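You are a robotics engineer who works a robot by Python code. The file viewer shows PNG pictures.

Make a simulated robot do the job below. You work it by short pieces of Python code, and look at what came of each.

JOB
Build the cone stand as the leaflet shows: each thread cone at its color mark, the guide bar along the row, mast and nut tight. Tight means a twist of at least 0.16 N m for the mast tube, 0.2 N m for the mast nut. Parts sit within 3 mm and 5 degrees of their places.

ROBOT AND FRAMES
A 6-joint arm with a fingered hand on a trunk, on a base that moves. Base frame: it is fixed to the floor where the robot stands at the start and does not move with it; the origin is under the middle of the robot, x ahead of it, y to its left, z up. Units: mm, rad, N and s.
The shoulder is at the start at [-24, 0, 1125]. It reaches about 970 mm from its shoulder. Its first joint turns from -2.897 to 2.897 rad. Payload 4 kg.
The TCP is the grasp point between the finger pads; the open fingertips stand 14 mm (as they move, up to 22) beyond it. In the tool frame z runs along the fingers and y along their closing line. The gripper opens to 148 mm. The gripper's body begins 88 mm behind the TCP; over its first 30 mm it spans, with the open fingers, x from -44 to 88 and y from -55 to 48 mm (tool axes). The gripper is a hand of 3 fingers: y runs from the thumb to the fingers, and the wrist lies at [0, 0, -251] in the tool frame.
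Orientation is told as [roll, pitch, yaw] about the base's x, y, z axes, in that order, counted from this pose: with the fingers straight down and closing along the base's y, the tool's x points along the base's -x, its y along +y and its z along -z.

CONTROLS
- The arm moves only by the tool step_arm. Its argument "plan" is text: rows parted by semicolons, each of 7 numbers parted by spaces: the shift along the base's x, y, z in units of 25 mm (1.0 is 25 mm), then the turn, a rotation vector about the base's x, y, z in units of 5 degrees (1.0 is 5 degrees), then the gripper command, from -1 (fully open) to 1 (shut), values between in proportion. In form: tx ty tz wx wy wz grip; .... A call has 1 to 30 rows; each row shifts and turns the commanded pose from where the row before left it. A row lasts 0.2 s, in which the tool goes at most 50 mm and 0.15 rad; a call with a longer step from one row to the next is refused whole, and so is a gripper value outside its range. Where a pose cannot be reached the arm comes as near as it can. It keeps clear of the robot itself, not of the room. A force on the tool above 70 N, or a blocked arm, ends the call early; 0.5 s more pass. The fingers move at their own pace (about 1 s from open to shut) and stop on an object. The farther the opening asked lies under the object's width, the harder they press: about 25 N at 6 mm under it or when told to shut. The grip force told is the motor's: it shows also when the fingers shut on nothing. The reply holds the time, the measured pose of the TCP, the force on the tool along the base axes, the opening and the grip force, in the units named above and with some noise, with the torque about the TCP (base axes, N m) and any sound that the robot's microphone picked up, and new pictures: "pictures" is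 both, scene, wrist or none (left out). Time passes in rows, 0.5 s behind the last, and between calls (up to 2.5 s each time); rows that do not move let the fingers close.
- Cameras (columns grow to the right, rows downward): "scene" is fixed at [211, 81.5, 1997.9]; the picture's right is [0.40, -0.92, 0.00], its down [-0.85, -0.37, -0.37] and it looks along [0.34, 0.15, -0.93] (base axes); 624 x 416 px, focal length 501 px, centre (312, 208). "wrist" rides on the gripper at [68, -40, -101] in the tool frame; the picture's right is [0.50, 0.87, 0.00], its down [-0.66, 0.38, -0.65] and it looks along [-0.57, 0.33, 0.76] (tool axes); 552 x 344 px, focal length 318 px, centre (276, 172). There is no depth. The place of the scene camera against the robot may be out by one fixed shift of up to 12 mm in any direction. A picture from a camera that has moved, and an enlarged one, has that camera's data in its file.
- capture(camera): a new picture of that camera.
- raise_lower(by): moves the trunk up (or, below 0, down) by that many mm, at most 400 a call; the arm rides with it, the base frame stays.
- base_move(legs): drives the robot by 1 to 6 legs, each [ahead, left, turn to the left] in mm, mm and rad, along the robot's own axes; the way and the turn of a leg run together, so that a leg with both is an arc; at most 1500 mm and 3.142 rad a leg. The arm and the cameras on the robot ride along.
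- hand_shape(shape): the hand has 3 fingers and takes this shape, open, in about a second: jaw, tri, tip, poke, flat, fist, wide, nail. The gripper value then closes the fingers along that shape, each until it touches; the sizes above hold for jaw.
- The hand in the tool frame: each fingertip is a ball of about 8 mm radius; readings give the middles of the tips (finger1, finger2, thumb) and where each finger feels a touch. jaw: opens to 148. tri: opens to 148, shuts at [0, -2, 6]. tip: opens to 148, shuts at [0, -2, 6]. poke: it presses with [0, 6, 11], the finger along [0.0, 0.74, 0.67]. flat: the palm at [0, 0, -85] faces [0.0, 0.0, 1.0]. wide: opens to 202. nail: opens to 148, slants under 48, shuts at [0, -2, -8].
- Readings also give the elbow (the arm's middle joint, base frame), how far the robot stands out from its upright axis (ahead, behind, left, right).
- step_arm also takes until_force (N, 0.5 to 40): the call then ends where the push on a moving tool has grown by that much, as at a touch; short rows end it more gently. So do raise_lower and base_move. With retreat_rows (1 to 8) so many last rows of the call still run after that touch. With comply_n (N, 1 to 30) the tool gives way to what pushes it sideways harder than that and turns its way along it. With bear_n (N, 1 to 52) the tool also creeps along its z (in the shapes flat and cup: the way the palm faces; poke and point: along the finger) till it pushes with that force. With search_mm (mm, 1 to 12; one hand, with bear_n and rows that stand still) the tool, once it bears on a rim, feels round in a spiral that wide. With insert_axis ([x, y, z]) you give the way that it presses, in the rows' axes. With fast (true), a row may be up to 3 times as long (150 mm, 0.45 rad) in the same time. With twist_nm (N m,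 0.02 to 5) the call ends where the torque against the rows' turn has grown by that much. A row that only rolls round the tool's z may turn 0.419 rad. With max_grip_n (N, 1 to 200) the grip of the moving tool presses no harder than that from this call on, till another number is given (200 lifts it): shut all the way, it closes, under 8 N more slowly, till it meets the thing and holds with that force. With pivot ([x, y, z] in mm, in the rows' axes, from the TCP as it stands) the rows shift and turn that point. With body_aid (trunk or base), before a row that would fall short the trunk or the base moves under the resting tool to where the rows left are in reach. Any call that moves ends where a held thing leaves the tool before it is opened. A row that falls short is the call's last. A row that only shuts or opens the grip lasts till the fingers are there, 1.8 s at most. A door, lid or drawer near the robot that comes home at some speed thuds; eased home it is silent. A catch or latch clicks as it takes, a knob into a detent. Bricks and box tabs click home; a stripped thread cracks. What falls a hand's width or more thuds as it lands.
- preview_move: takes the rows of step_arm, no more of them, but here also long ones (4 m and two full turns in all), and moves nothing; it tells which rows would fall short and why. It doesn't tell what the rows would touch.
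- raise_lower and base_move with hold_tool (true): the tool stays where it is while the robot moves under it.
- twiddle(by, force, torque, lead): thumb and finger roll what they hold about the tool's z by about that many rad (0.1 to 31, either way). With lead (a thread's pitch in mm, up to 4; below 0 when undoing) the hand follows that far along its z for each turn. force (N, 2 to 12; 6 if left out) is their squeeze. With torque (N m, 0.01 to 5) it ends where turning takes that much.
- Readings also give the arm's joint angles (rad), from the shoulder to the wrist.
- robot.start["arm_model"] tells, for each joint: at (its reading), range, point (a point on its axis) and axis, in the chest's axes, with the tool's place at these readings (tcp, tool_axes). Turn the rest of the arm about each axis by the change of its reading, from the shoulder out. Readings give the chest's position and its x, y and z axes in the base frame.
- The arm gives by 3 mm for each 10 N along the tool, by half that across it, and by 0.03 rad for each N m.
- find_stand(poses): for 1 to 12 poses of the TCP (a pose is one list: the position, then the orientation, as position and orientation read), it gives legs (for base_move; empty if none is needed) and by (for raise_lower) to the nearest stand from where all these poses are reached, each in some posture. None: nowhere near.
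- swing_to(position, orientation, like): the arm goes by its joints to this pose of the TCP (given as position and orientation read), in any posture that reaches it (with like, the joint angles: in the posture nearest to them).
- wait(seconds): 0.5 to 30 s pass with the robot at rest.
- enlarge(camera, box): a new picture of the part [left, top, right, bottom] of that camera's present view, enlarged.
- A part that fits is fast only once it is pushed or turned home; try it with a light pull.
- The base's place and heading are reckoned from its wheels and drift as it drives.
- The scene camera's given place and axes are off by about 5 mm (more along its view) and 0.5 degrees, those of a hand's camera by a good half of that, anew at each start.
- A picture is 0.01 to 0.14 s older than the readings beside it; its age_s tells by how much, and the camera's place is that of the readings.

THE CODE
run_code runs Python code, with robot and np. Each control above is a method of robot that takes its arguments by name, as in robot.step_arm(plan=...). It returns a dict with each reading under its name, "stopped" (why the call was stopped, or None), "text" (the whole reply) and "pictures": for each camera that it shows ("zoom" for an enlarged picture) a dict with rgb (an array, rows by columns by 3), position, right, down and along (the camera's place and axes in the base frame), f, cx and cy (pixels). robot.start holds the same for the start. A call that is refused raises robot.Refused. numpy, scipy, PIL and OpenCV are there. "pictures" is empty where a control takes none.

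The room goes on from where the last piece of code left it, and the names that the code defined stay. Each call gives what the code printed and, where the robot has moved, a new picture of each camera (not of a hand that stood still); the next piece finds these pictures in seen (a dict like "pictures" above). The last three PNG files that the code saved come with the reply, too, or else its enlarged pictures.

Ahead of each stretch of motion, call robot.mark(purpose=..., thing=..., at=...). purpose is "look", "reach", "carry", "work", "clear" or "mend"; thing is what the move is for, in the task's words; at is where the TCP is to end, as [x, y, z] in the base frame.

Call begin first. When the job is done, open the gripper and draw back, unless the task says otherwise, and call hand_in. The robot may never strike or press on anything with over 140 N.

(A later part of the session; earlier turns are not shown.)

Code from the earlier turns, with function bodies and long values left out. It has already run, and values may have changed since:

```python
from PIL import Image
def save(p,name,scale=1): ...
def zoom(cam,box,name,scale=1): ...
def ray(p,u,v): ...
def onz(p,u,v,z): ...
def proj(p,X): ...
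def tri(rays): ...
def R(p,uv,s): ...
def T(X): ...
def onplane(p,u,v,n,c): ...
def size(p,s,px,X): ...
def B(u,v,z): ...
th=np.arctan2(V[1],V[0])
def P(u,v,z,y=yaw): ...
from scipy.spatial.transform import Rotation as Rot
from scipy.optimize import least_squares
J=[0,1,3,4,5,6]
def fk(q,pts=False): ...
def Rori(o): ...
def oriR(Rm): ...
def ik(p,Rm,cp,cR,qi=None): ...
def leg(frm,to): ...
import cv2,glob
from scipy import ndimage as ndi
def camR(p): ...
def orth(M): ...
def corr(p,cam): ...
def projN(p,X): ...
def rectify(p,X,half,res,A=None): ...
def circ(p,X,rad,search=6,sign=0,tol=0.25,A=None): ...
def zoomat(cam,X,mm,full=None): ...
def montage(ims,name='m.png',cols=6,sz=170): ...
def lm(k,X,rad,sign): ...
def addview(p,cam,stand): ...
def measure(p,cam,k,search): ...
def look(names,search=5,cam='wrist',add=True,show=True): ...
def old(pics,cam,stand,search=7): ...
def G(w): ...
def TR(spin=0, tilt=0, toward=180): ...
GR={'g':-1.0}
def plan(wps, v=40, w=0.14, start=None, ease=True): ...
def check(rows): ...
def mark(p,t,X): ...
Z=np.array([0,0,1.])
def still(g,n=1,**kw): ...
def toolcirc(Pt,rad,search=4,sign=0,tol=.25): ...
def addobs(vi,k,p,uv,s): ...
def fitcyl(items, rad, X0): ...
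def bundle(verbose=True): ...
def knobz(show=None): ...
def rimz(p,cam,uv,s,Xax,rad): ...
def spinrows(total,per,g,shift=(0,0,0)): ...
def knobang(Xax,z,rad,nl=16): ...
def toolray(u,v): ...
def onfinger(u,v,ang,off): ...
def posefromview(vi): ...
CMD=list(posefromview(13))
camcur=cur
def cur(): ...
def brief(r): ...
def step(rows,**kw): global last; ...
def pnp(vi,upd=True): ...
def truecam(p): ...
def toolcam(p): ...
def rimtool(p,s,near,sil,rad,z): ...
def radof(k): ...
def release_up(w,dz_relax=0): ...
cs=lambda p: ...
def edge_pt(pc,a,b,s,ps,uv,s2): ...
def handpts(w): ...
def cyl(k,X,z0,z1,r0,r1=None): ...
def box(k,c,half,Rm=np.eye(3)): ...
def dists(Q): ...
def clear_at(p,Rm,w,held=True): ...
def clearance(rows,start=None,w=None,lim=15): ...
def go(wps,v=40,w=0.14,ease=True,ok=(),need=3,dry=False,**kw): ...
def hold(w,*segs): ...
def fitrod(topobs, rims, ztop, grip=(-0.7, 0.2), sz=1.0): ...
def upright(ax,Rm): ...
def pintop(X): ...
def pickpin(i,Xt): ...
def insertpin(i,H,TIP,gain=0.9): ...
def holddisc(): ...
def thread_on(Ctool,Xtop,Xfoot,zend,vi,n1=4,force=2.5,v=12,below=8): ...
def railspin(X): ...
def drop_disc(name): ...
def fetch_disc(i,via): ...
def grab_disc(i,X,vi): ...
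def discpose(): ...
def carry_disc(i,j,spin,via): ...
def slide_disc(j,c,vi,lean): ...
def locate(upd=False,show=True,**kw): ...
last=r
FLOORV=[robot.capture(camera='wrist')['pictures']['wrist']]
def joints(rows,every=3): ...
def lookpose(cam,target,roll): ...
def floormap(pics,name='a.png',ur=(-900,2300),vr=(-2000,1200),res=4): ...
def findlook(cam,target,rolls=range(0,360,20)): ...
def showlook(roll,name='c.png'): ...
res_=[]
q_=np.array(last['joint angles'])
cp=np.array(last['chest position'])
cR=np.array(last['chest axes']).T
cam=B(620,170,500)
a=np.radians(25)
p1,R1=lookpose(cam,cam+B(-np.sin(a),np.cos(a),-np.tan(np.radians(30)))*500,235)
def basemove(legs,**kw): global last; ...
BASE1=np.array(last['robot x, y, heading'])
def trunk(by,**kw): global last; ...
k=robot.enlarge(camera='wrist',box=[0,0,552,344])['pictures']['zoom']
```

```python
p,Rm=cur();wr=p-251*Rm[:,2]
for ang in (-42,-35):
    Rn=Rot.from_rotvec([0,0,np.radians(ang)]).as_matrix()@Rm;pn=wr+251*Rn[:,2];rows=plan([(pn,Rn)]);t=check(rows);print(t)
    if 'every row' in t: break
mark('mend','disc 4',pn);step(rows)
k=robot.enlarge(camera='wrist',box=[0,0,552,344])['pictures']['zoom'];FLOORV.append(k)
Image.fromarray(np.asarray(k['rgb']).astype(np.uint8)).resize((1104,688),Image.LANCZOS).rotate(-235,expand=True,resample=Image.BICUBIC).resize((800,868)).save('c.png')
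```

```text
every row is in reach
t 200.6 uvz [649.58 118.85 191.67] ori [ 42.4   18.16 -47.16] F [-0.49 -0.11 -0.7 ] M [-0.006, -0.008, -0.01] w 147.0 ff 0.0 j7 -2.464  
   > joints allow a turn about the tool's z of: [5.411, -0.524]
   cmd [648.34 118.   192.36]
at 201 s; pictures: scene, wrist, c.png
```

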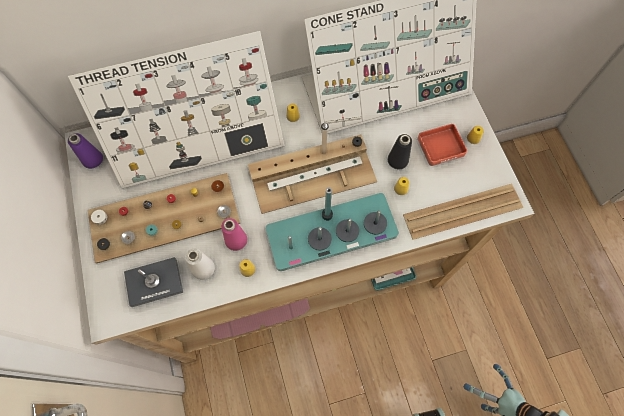

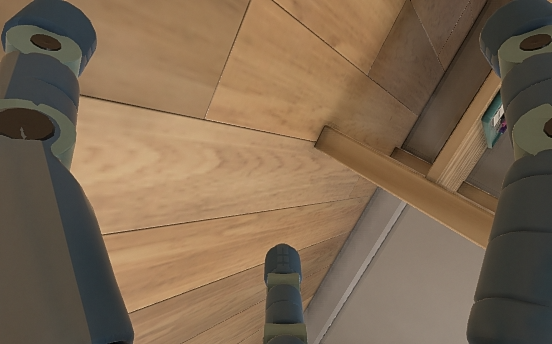

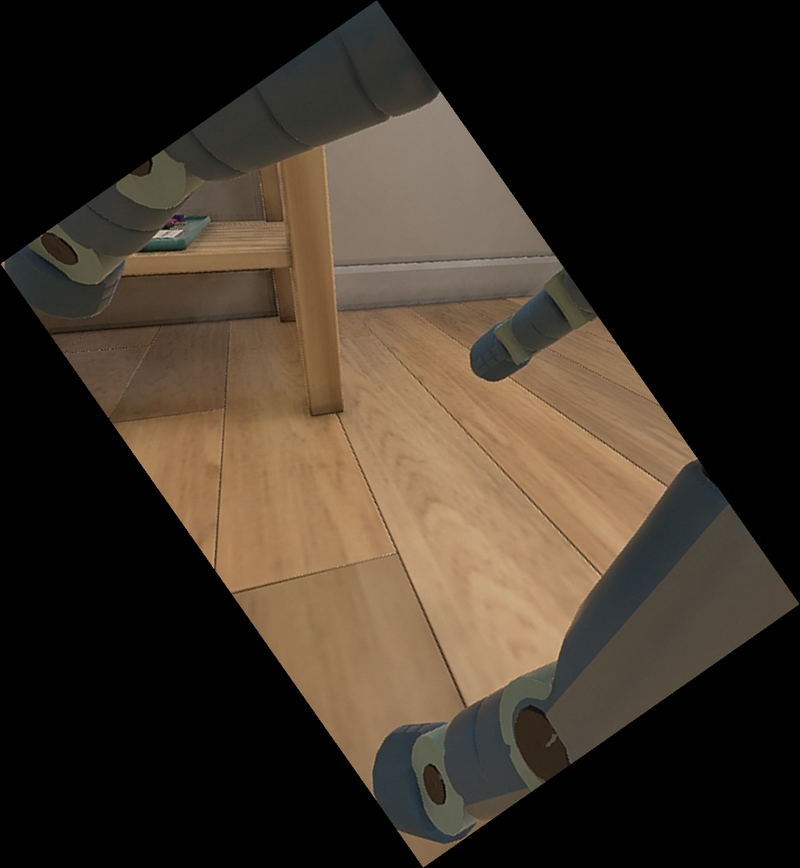

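```python
mark('mend','disc 4',B(720,-50,950))
trunk(240)
wp=[(B(730,60,650),TR(-60,15,150)),(B(740,-20,850),TR(-125,12,55)),(B(720,-80,980),TR(-165,12,15))]
rows=plan(wp);print(len(rows),check(rows));joints(rows)
```

```text
t 204.1 uvz [647.5  118.71 431.62] ori [ 42.4   18.05 -47.16] F [ 0.18  0.37 -0.7 ] M [-0.013, -0.015, -0.02] w 147.0 ff 0.0 j7 -2.436  
   cmd [647.5  118.71 431.62]
chest [ 302.2  -145.44 1126.7 ] [[0.758, 0.638, -0.136], [-0.644, 0.765, 0.0], [0.104, 0.087, 0.991]] [272.0, 280.0, 345.0, 505.0] [-275.0, 42.0] [1.241, 1.969, 0.0, 0.883, 1.21, 0.988, -2.436]
21 would fall short: row 7 (row 7: joint 6 at its end (1 is at the shoulder); short by 31.0 mm and 0.105 rad; another posture of the arm reaches the last pose; with body_aid the robot looks for a place from which the rows are in reach)
0 [ 1.25  1.86  1.05  1.25  0.91 -2.51] 0.0
3 [ 1.26  1.41  1.62  1.53  0.57 -2.8 ] 0.0
6 [ 1.22  1.1   1.91  1.85  0.3  -3.  ] 9.1
9 [ 1.23  0.89  2.08  2.14  0.18 -2.9 ] 0.0
12 [ 1.24  0.72  2.14  0.51  0.07 -0.9 ] 0.0
15 [ 1.28  0.55  2.13 -0.15  0.31  0.11] 0.0
18 [ 1.35  0.39  2.12 -0.13  0.56  0.4 ] 0.0
20 [ 1.4   0.31  2.1  -0.12  0.69  0.53] 0.0
at 204 s; pictures: scene, wrist
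```

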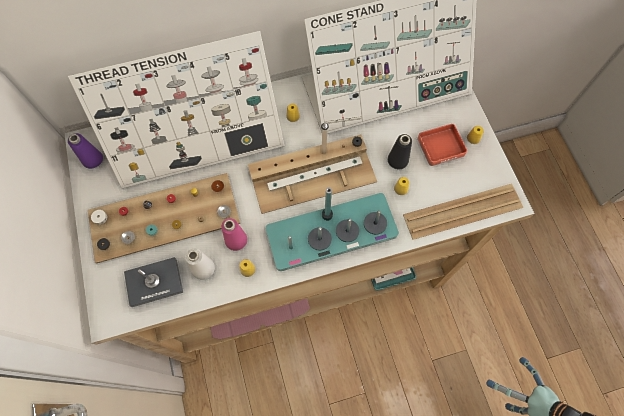

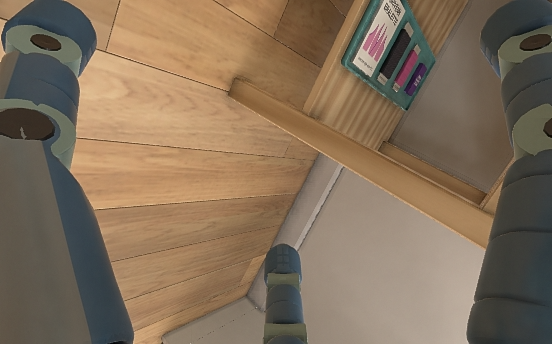

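```python
def jplan(p1,R1,g=None,qi=None,v=42,w=0.14):
    cp=np.array(last['chest position']);cR=orth(np.array(last['chest axes']).T);p,Rm=cur()
    qa,_=ik(p,Rm,cp,cR,last['joint angles']);qb,e=ik(p1,R1,cp,cR,qa if qi is None else qi);print('target q',qb[J],round(e,2))
    wps=[]
    for t in np.linspace(0,1,9)[1:]:
        a,b=fk(qa+(qb-qa)*t);wps.append((cR@a+cp,cR@orth(b),None if g is None else GR['g']+(g-GR['g'])*t))
    wps[-1]=(p1,R1,g);return wps
wp=jplan(B(720,-80,980),TR(-165,12,15),qi=[1.4,.3,0,2.1,-.1,.7,.5])
print([T(w_[0]).round(0).tolist() for w_ in wp])
go(wp);showlook(0)
```

```text
target q [ 1.4   0.31  2.1  -0.12  0.69  0.53] 0.0
[[690.0, 112.0, 495.0], [723.0, 97.0, 564.0], [747.0, 76.0, 637.0], [761.0, 49.0, 712.0], [765.0, 19.0, 786.0], [759.0, -14.0, 857.0], [743.0, -47.0, 922.0], [720.0, -80.0, 980.0]]
18 rows; near: {}
t 208.2 uvz [720.37 -80.13 978.36] ori [   6.07  -10.14 -165.65] F [-0.67 -0.49  0.7 ] M [-0.044, 0.01, -0.01] w 147.0 ff 0.0 j7 0.527  
   > joints allow a turn about the tool's z of: [2.443, -3.491]
   cmd [720. -80. 980.]
at 208 s; pictures: scene, wrist, c.png
```

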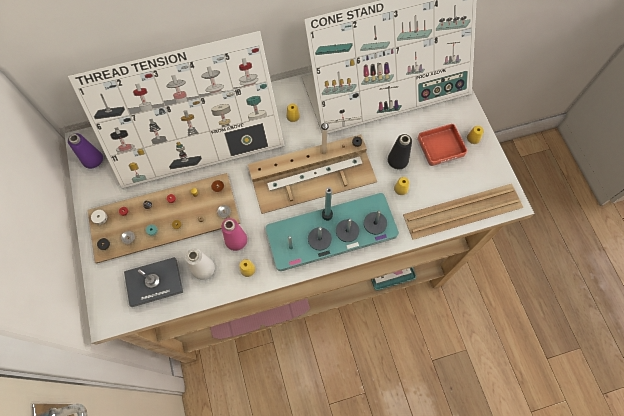

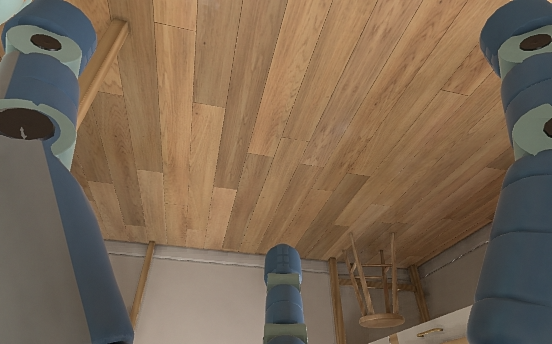

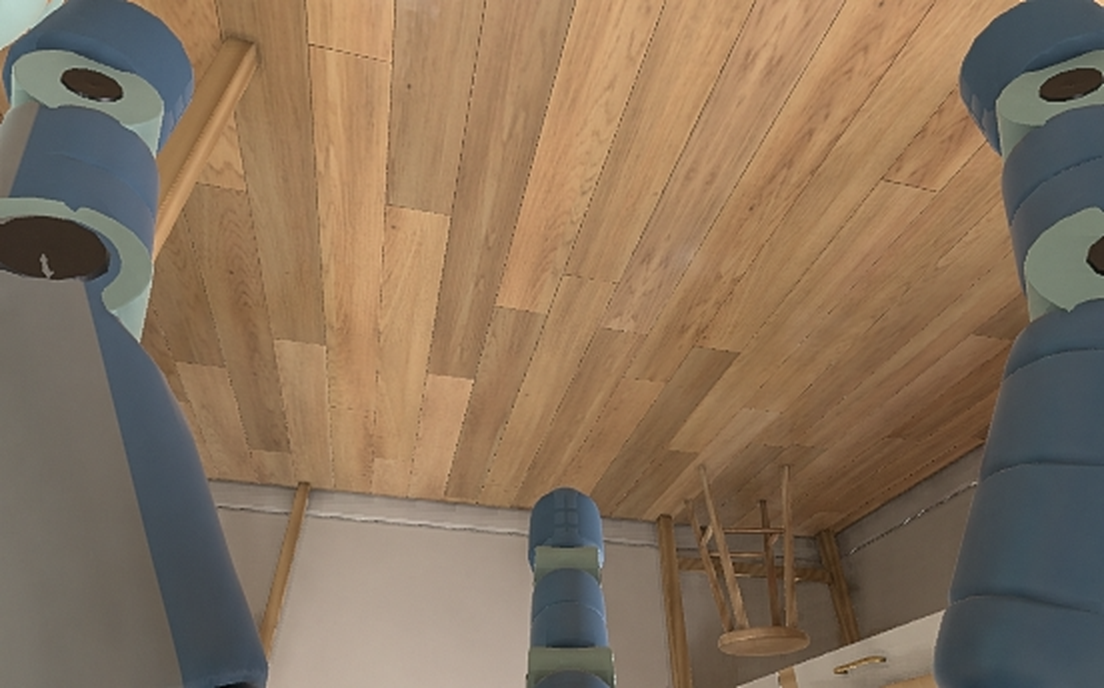

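```python
_=zoom('scene',[230,60,410,180],'a.png',2)
_=zoom('scene',[360,70,550,200],'b.png',2)
_=zoom('scene',[290,185,460,300],'c.png',2)
```

```text
at 208 s; pictures: a.png, b.png, c.png
```

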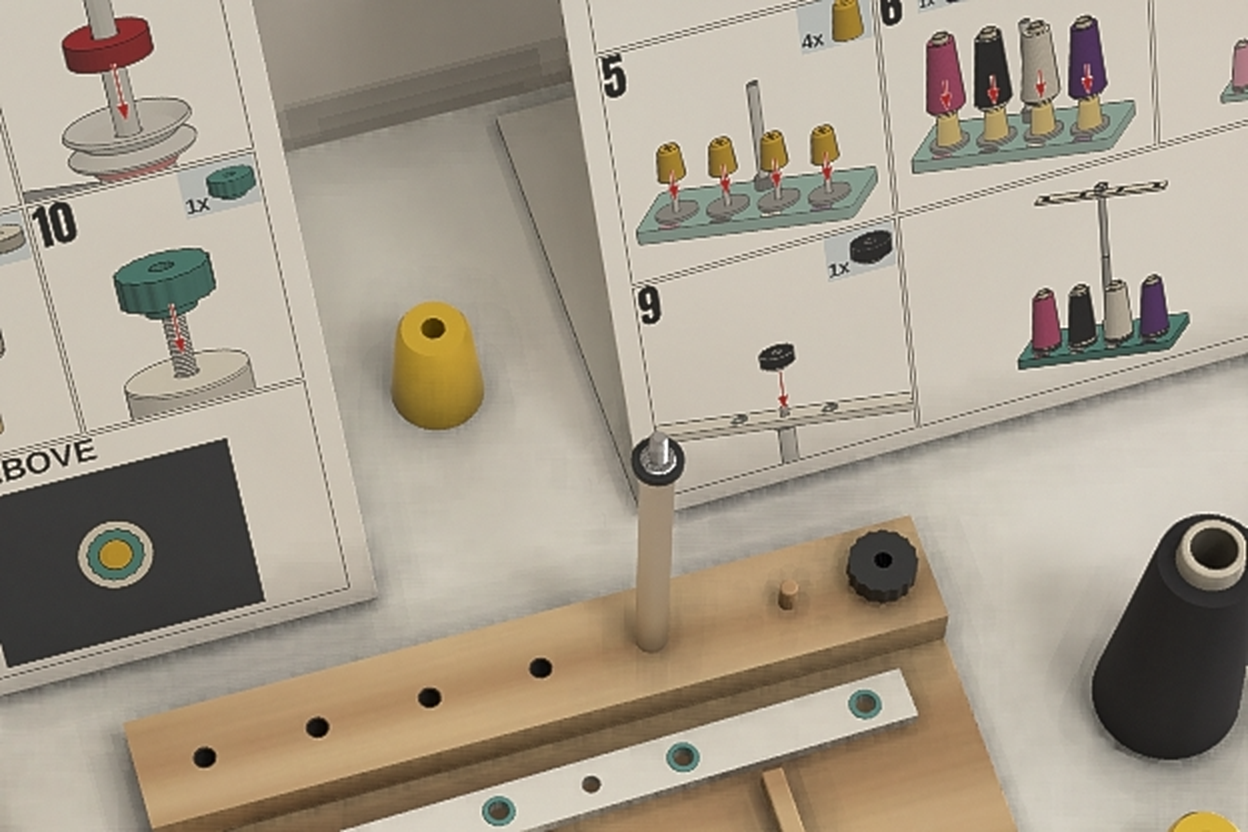

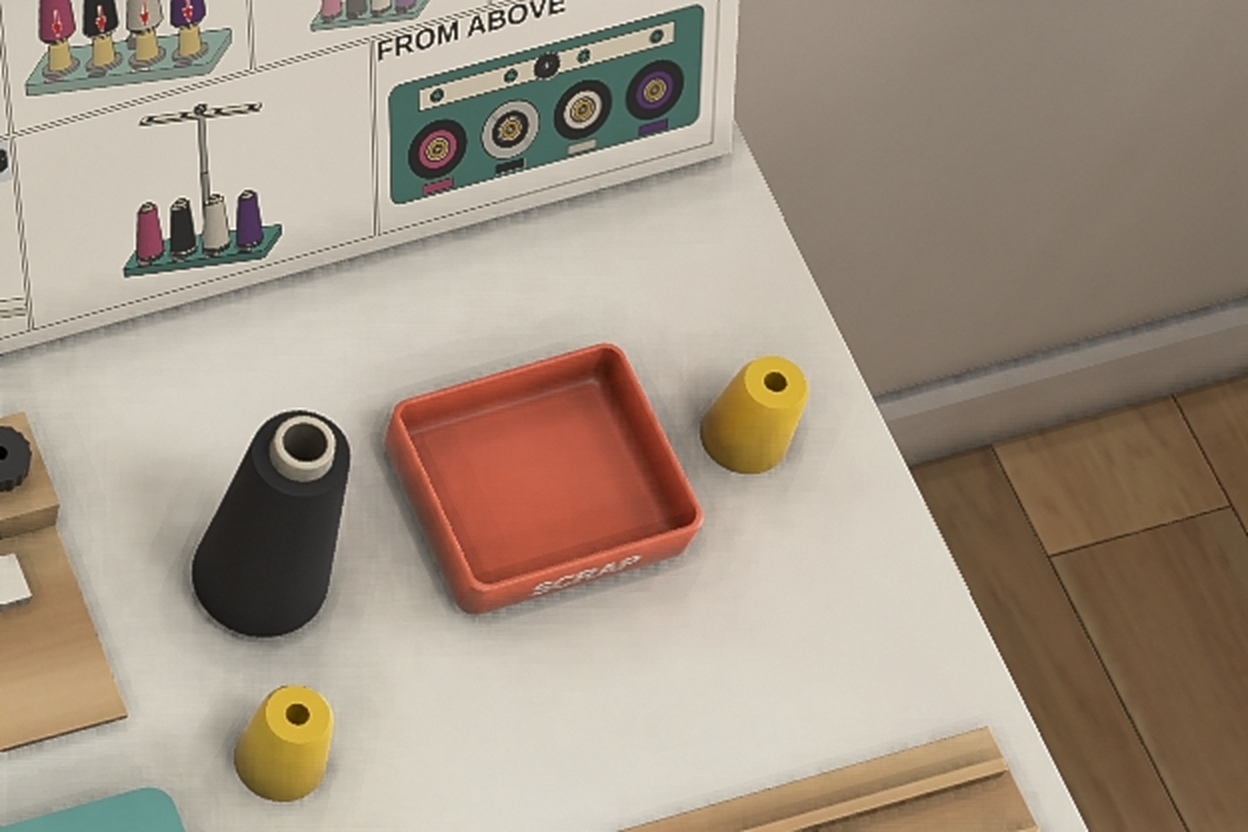

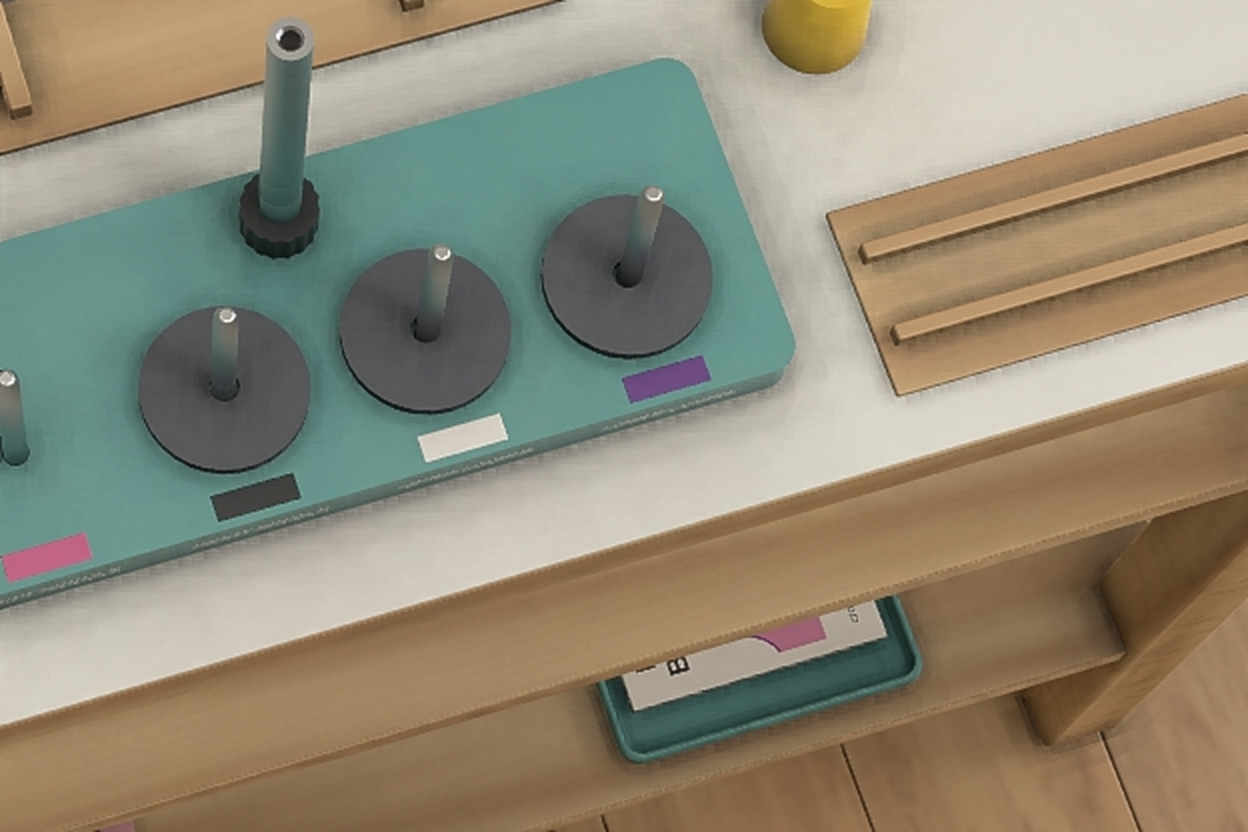

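```python
ts=[np.asarray(robot.enlarge(camera='wrist',box=b)['pictures']['zoom']['rgb']) for b in([70,150,254,265],[220,160,404,275],[330,160,514,275],[330,50,514,165])]
Image.fromarray(np.vstack([np.hstack(ts[:2]),np.hstack(ts[2:])]).astype(np.uint8)).save('b.png')
floormap([(f_,'wrist') for f_ in FLOORV]+[(robot.capture(camera='scene')['pictures']['scene'],'scene')],ur=(-600,3000),vr=(-3000,1200),res=4)
```

```text
at 208 s; pictures: b.png, a.png
```

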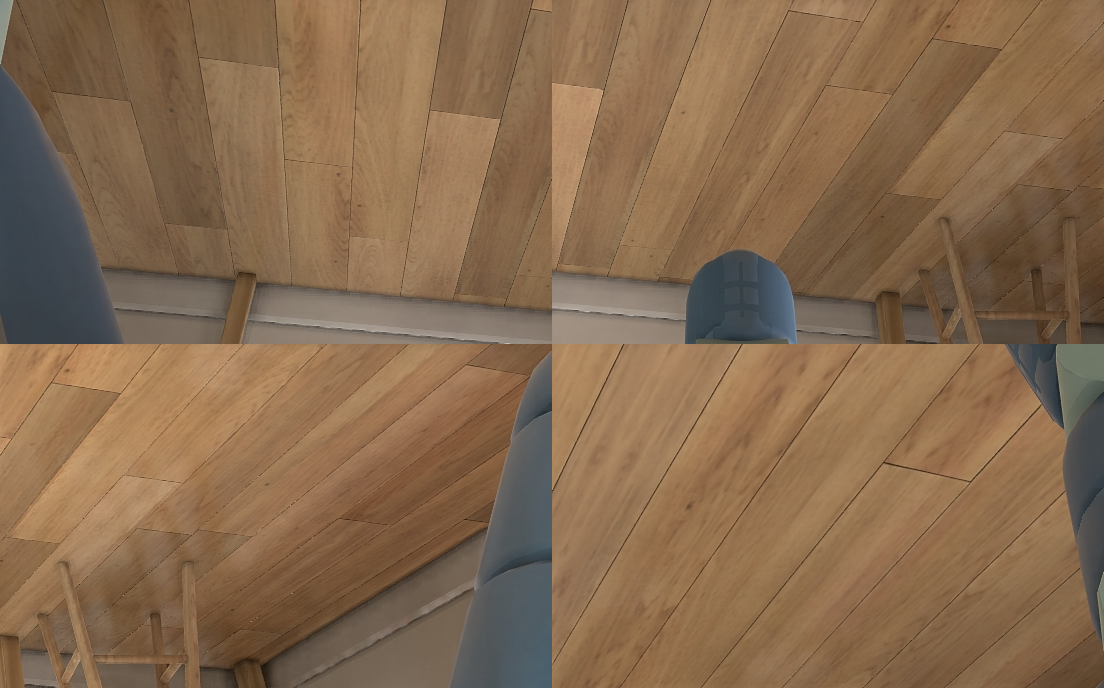

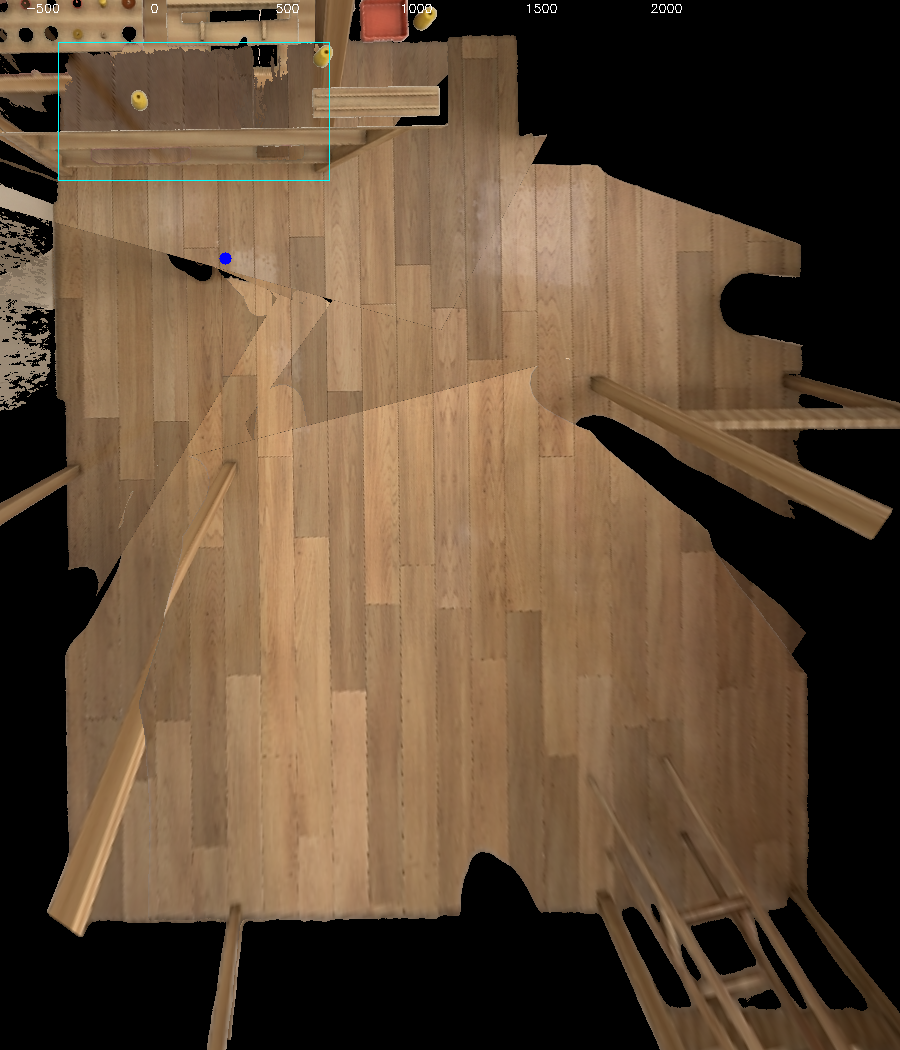

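```python
wp=jplan(B(380,330,700),TR(0,22,180),qi=[0.2,.8,0,2.0,0,.6,-1.2])
print([T(w_[0]).round(0).tolist() for w_ in wp])
mark('mend','disc 4',wp[-1][0]);go(wp)
k=robot.enlarge(camera='wrist',box=[0,0,552,344])['pictures']['zoom']
Image.fromarray(np.asarray(k['rgb']).astype(np.uint8)).resize((1104,688),Image.LANCZOS).rotate(180).save('c.png')
```

```text
target q [ 0.21  0.91  2.16 -0.24 -0.45 -1.01] 0.0
[[726.0, -16.0, 939.0], [718.0, 51.0, 899.0], [694.0, 118.0, 859.0], [655.0, 181.0, 822.0], [602.0, 236.0, 786.0], [536.0, 281.0, 754.0], [461.0, 313.0, 725.0], [380.0, 330.0, 700.0]]
22 rows; near: {}
t 213.1 uvz [378.78 328.71 699.2 ] ori [ 11.57 -18.96  -1.9 ] F [ 0.15 -0.13  0.4 ] M [-0.023, 0.019, -0.01] w 147.0 ff 0.1 j7 -1.012  
   > joints allow a turn about the tool's z of: [4.014, -1.92]
   cmd [380. 330. 700.]
at 213 s; pictures: scene, wrist, c.png
```

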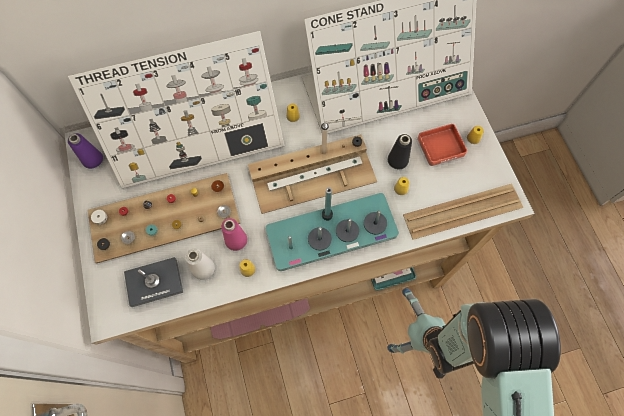

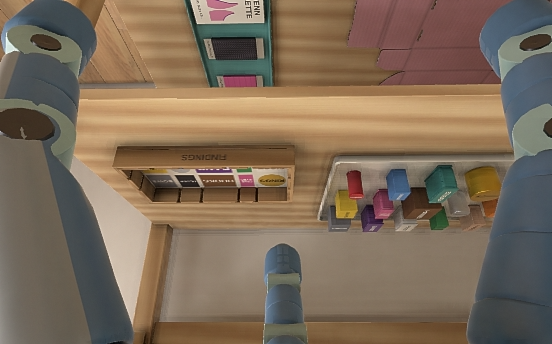

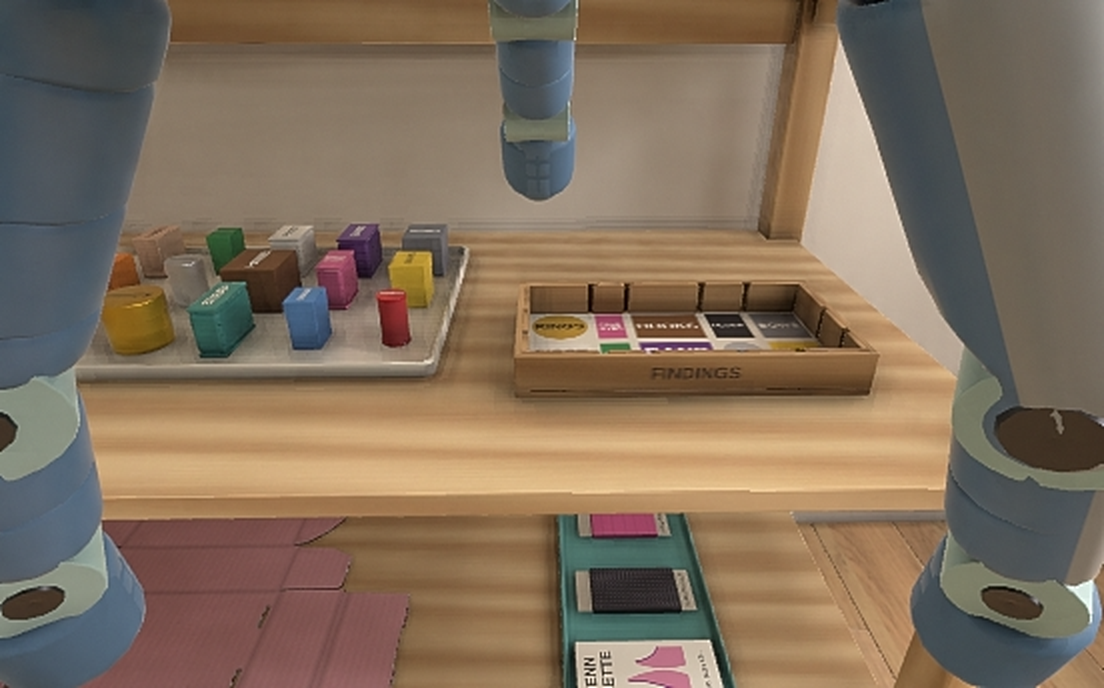

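```python
wp=jplan(B(350,380,800),TR(-180,0,0),qi=[0.1,.8,0,1.9,0,.3,2.0])
print([T(w_[0]).round(0).tolist() for w_ in wp]);rows=go(wp,dry=True)
for w_ in wp: print(min(clear_at(w_[0],w_[1],148).values()).__round__(0),end=' ')
```

```text
target q [0.1  0.72 1.82 0.03 0.47 1.97] 0.0
[[383.0, 338.0, 706.0], [385.0, 346.0, 713.0], [384.0, 354.0, 723.0], [382.0, 360.0, 735.0], [377.0, 367.0, 748.0], [370.0, 372.0, 764.0], [361.0, 376.0, 781.0], [350.0, 380.0, 800.0]]
24 rows; near: {'table': (13.6, 17)}
74.0 79.0 76.0 43.0 20.0 14.0 21.0 39.0
at 213 s; pictures: none, as the robot has not moved
```

```python
wp=jplan(B(350,300,850),TR(-180,8,0),qi=[0.1,.8,0,1.9,0,.3,2.0])
mark('mend','disc 4',wp[-1][0]);go(wp,need=25)
k=robot.enlarge(camera='wrist',box=[0,0,552,344])['pictures']['zoom'];FLOORV.append(k)
Image.fromarray(np.asarray(k['rgb']).astype(np.uint8)).resize((1104,688),Image.LANCZOS).rotate(180).save('c.png')
```

```text
target q [ 0.11  0.54  2.   -0.    0.6   1.99] 0.0
24 rows; near: {}
t 218.2 uvz [349.35 300.99 849.31] ori [   4.07   -6.93 -180.43] F [ 0.73 -0.22  0.1 ] M [-0.006, -0.008, -0.04] w 147.0 ff 0.1 j7 1.993  
   > joints allow a turn about the tool's z of: [1.047, -4.887]
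   cmd [350.   300.   850.01]
at 218 s; pictures: scene, wrist, c.png
```

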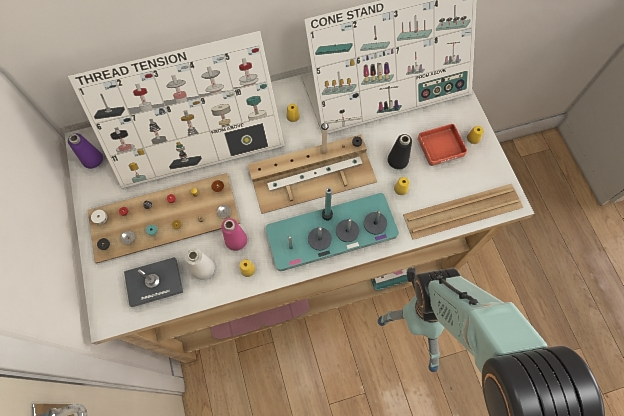

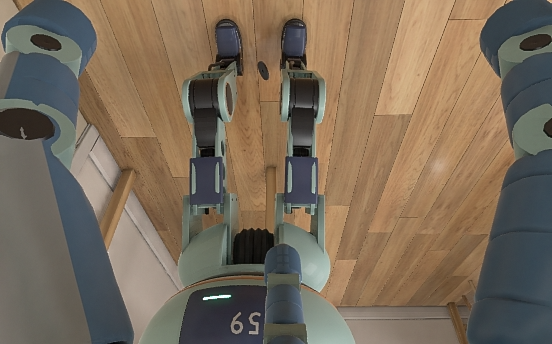

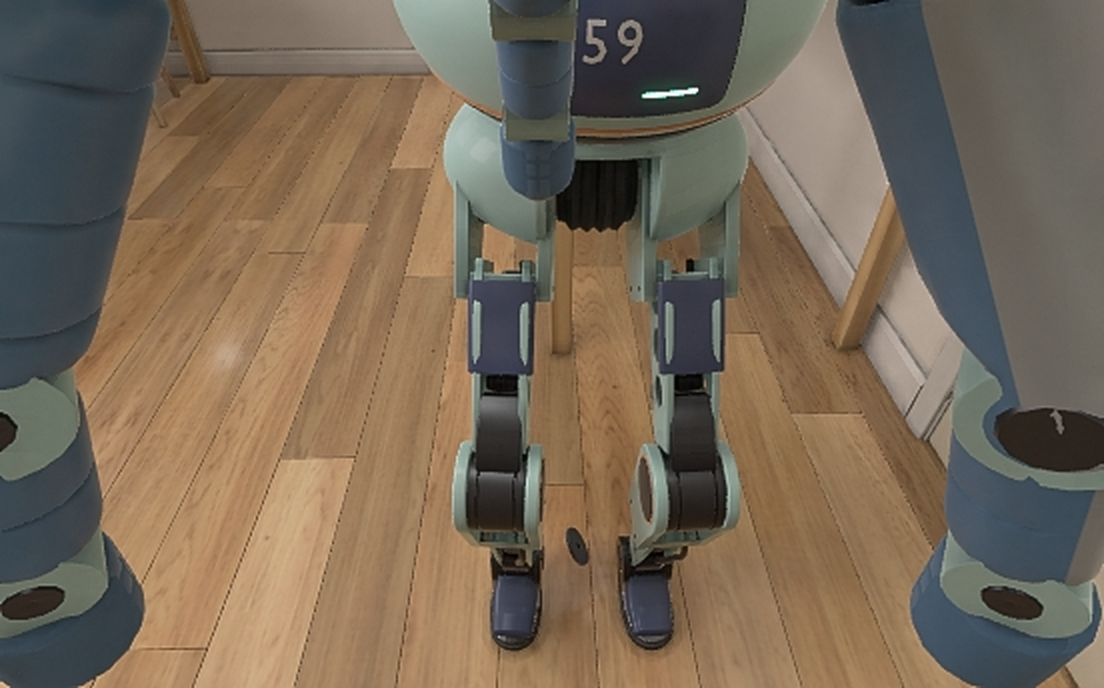

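```python
ka=zoom('wrist',[200,20,330,110],'a.png',2)
r=robot.wait(seconds=1.0);last=r;brief(r)
kb=zoom('wrist',[200,20,330,110],'b.png',1)
pc=corr(truecam(ka),'wrist');print(T(pc['position']))
```

```text
t 219.2 uvz [349.46 300.97 848.98] ori [   4.07   -6.88 -180.26] F [-0.3  -0.67  0.1 ] M [-0.004, -0.036, 0.02] w 147.0 ff 0.1 j7 1.99  
   > mean force: [0.13, 0.0, -0.04]
   cmd [350.   300.   850.01]
[346.75 388.8  939.85]
at 219 s; pictures: scene, wrist, a.png, b.png
```

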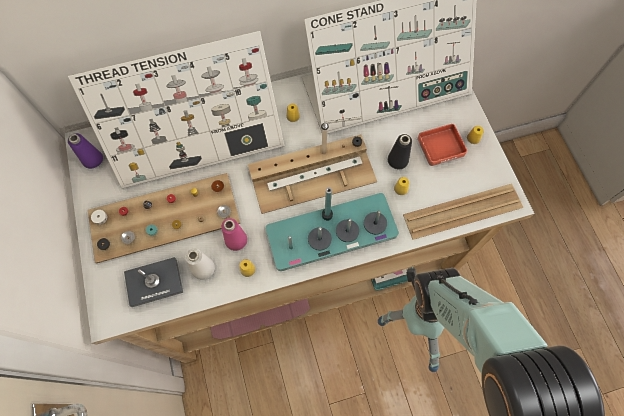

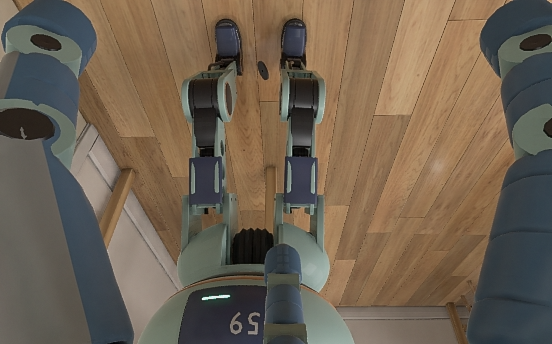

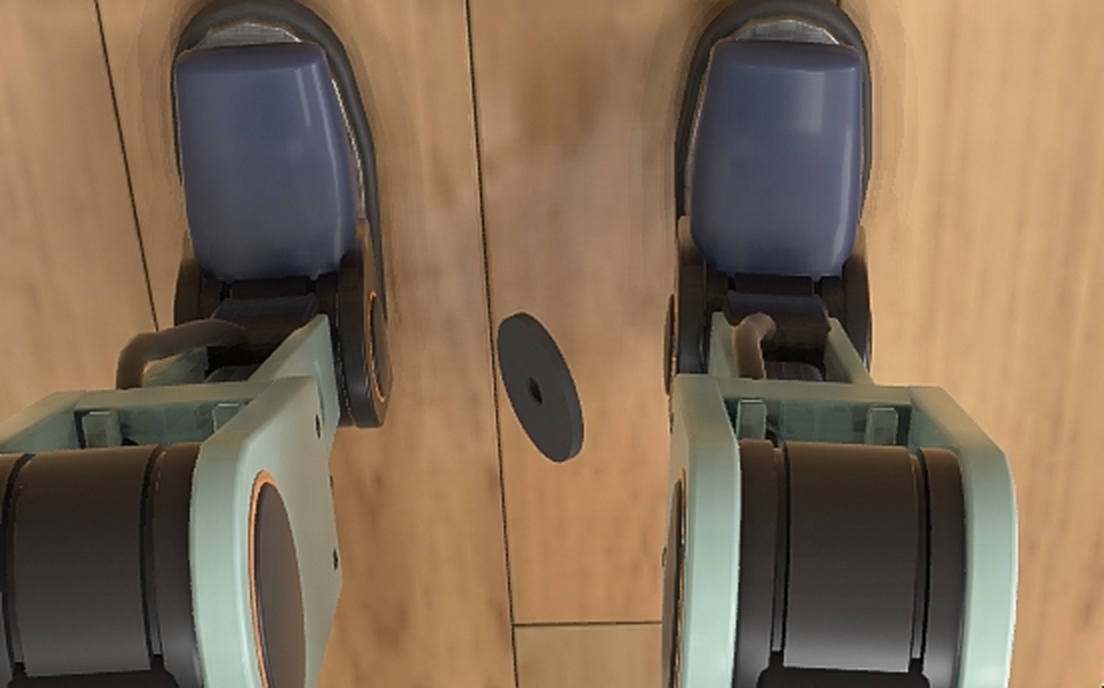

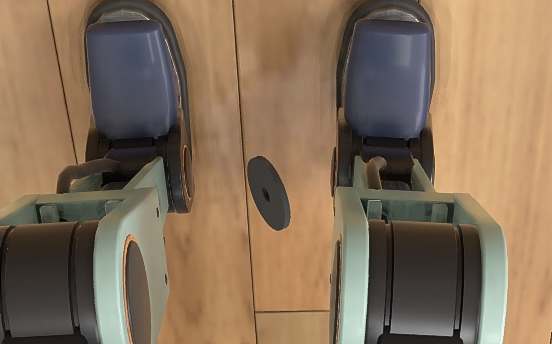

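```python
kz=robot.enlarge(camera='wrist',box=[217,42,309,99])['pictures']['zoom'];save(kz,'a.png',2)
def discfit(kz,seed,thr=75,n0s=None):
    pc=corr(truecam(kz),'wrist');a=np.asarray(kz['rgb']).astype(float);m=(a[...,0]<thr+15)&(a[...,0]-a[...,2]<20)
    lab,n=ndi.label(m);l=lab[int(seed[1]),int(seed[0])];m=ndi.binary_fill_holes(lab==l)
    cn=max(cv2.findContours(m.astype(np.uint8),0,cv2.CHAIN_APPROX_NONE)[0],key=len)[:,0]+0.5;ang=np.linspace(0,2*np.pi,36,endpoint=False);D=np.c_[np.cos(ang),np.sin(ang)];sup=(cn@D.T).max(0)+0.5
    o,d=ray(pc,*cn.mean(0));out=[]
    def f(x):
        nn=np.array([np.cos(x[3])*np.cos(x[4]),np.sin(x[3])*np.cos(x[4]),np.sin(x[4])]);e1=np.cross(nn,[0.01,0.02,1]);e1/=np.linalg.norm(e1);e2=np.cross(nn,e1);t=np.linspace(0,2*np.pi,120)
        Pp=x[:3]+27.7*(np.cos(t)[:,None]*e1+np.sin(t)[:,None]*e2);Pp=np.vstack([Pp+2*nn,Pp-2*nn]);return (projN(pc,Pp)@D.T).max(0)-sup
    L0=55.4*pc['f']/np.ptp(cn,axis=0).max()
    for az in np.linspace(0,2*np.pi,8,endpoint=False):
        s=least_squares(f,np.r_[o+d*L0,az,0.3],x_scale=[5,5,5,.05,.05]);x=s.x;nn=np.array([np.cos(x[3])*np.cos(x[4]),np.sin(x[3])*np.cos(x[4]),np.sin(x[4])]);nn*=np.sign(nn[2])
        if not any(abs(nn@q[2])>0.999 for q in out): out.append((np.sqrt((s.fun**2).mean()),x[:3],nn))
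    for e,X,nn in sorted(out,key=lambda q:q[0]): print(round(e,2),T(X),T(nn))
    return sorted(out,key=lambda q:q[0])
fit=discfit(kz,(272,150))
print(T(onz(corr(truecam(kz),'wrist'),276,172,0)))
```

```text
0.39 [ 305.69 -118.18  106.55] [-0.84 -0.08  0.54]
0.45 [ 306.23 -118.01  106.41] [0.87 0.47 0.12]
[ 300.27 -182.27    0.  ]
at 219 s; pictures: a.png
```

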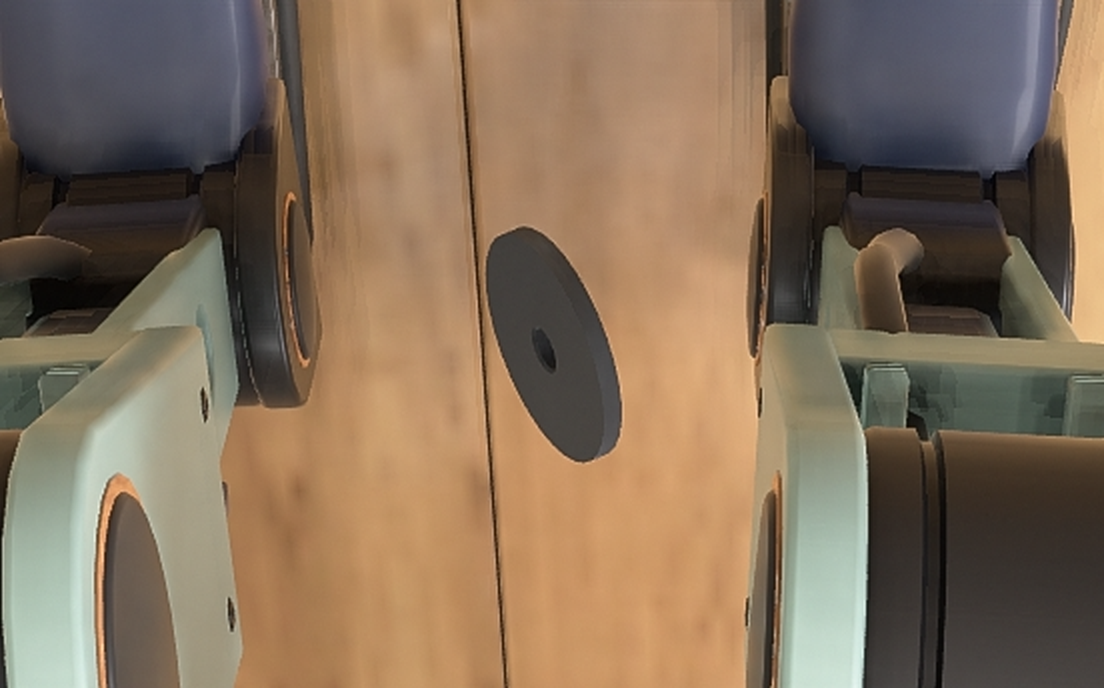

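```python
def discrel():
    kz=robot.enlarge(camera='wrist',box=[200,20,330,110])['pictures']['zoom'];save(kz,'a.png',1.5);return kz
mark('mend','disc 4',cur()[0]+B(200,0,0))
basemove([[0,-200,0]]);kz=discrel()
```

```text
t 221.5 uvz [551.89 299.97 849.24] ori [   3.95   -6.88 -180.38] F [ 0.37 -0.18 -0.4 ] M [0.004, 0.036, -0.03] w 147.0 ff 0.1 j7 1.99  
   cmd [551.89 299.97 849.24]
robot [501.28 -92.96] 0.0 [515.0, 280.0, 343.0, 260.0]
at 221 s; pictures: scene, wrist, a.png
```

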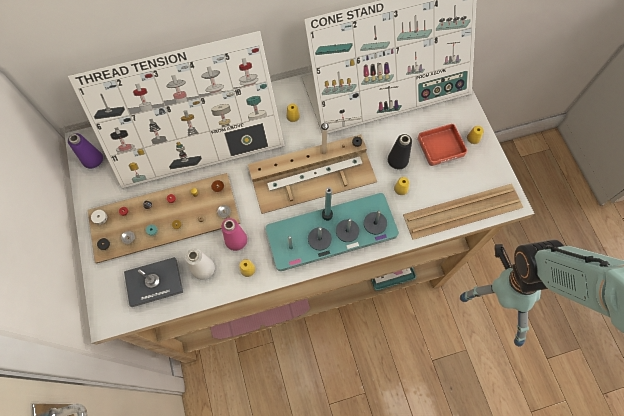

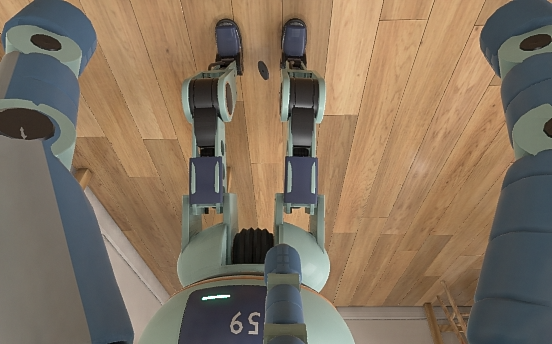

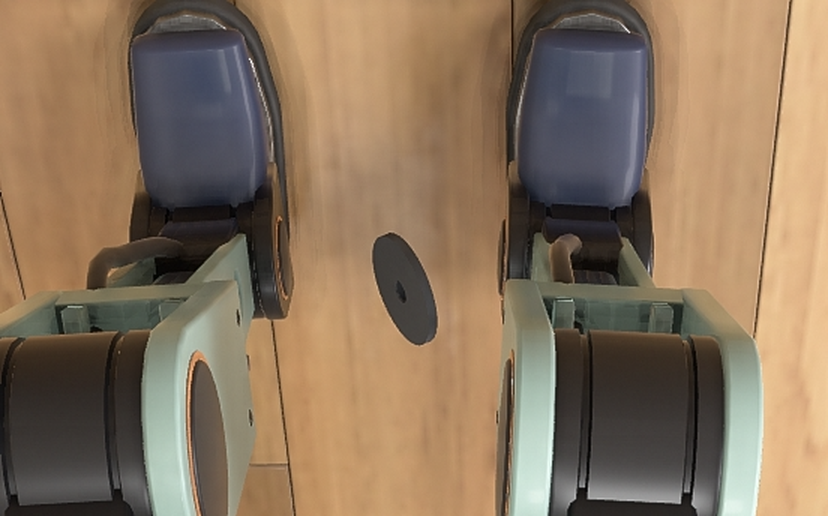

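```python
mark('mend','disc 4',cur()[0]-270*Z)
trunk(-272)
b=last['robot x, y, heading'];BX=np.array([b[0],b[1],0])
def RB(x,y,z):
    b=last['robot x, y, heading'];c,s=np.cos(b[2]),np.sin(b[2]);return np.array([b[0]+c*x-s*y,b[1]+s*x+c*y,z])
def RBi(X):
    b=last['robot x, y, heading'];c,s=np.cos(b[2]),np.sin(b[2]);d=np.array(X)[:2]-b[:2];return np.array([c*d[0]+s*d[1],-s*d[0]+c*d[1],X[2]])
kz=zoomat('wrist',RB(-28,0,106),110);save(kz,'a.png',2)
```

```text
t 225.2 uvz [549.34 299.37 577.85] ori [   4.13   -7.1  -180.43] F [ 0.36 -0.04  0.  ] M [0.023, -0.019, 0.03] w 147.0 ff 0.1 j7 1.969  
   cmd [549.34 299.37 577.85]
chest [ 501.15 -131.45  858.9 ] [[0.744, 0.622, -0.243], [-0.642, 0.767, 0.0], [0.186, 0.156, 0.97]] [516.0, 307.0, 345.0, 260.0] [0.0, 317.0] [0.112, 0.426, 0.0, 2.039, 0.019, 0.579, 1.969]
at 225 s; pictures: scene, wrist, a.png
```

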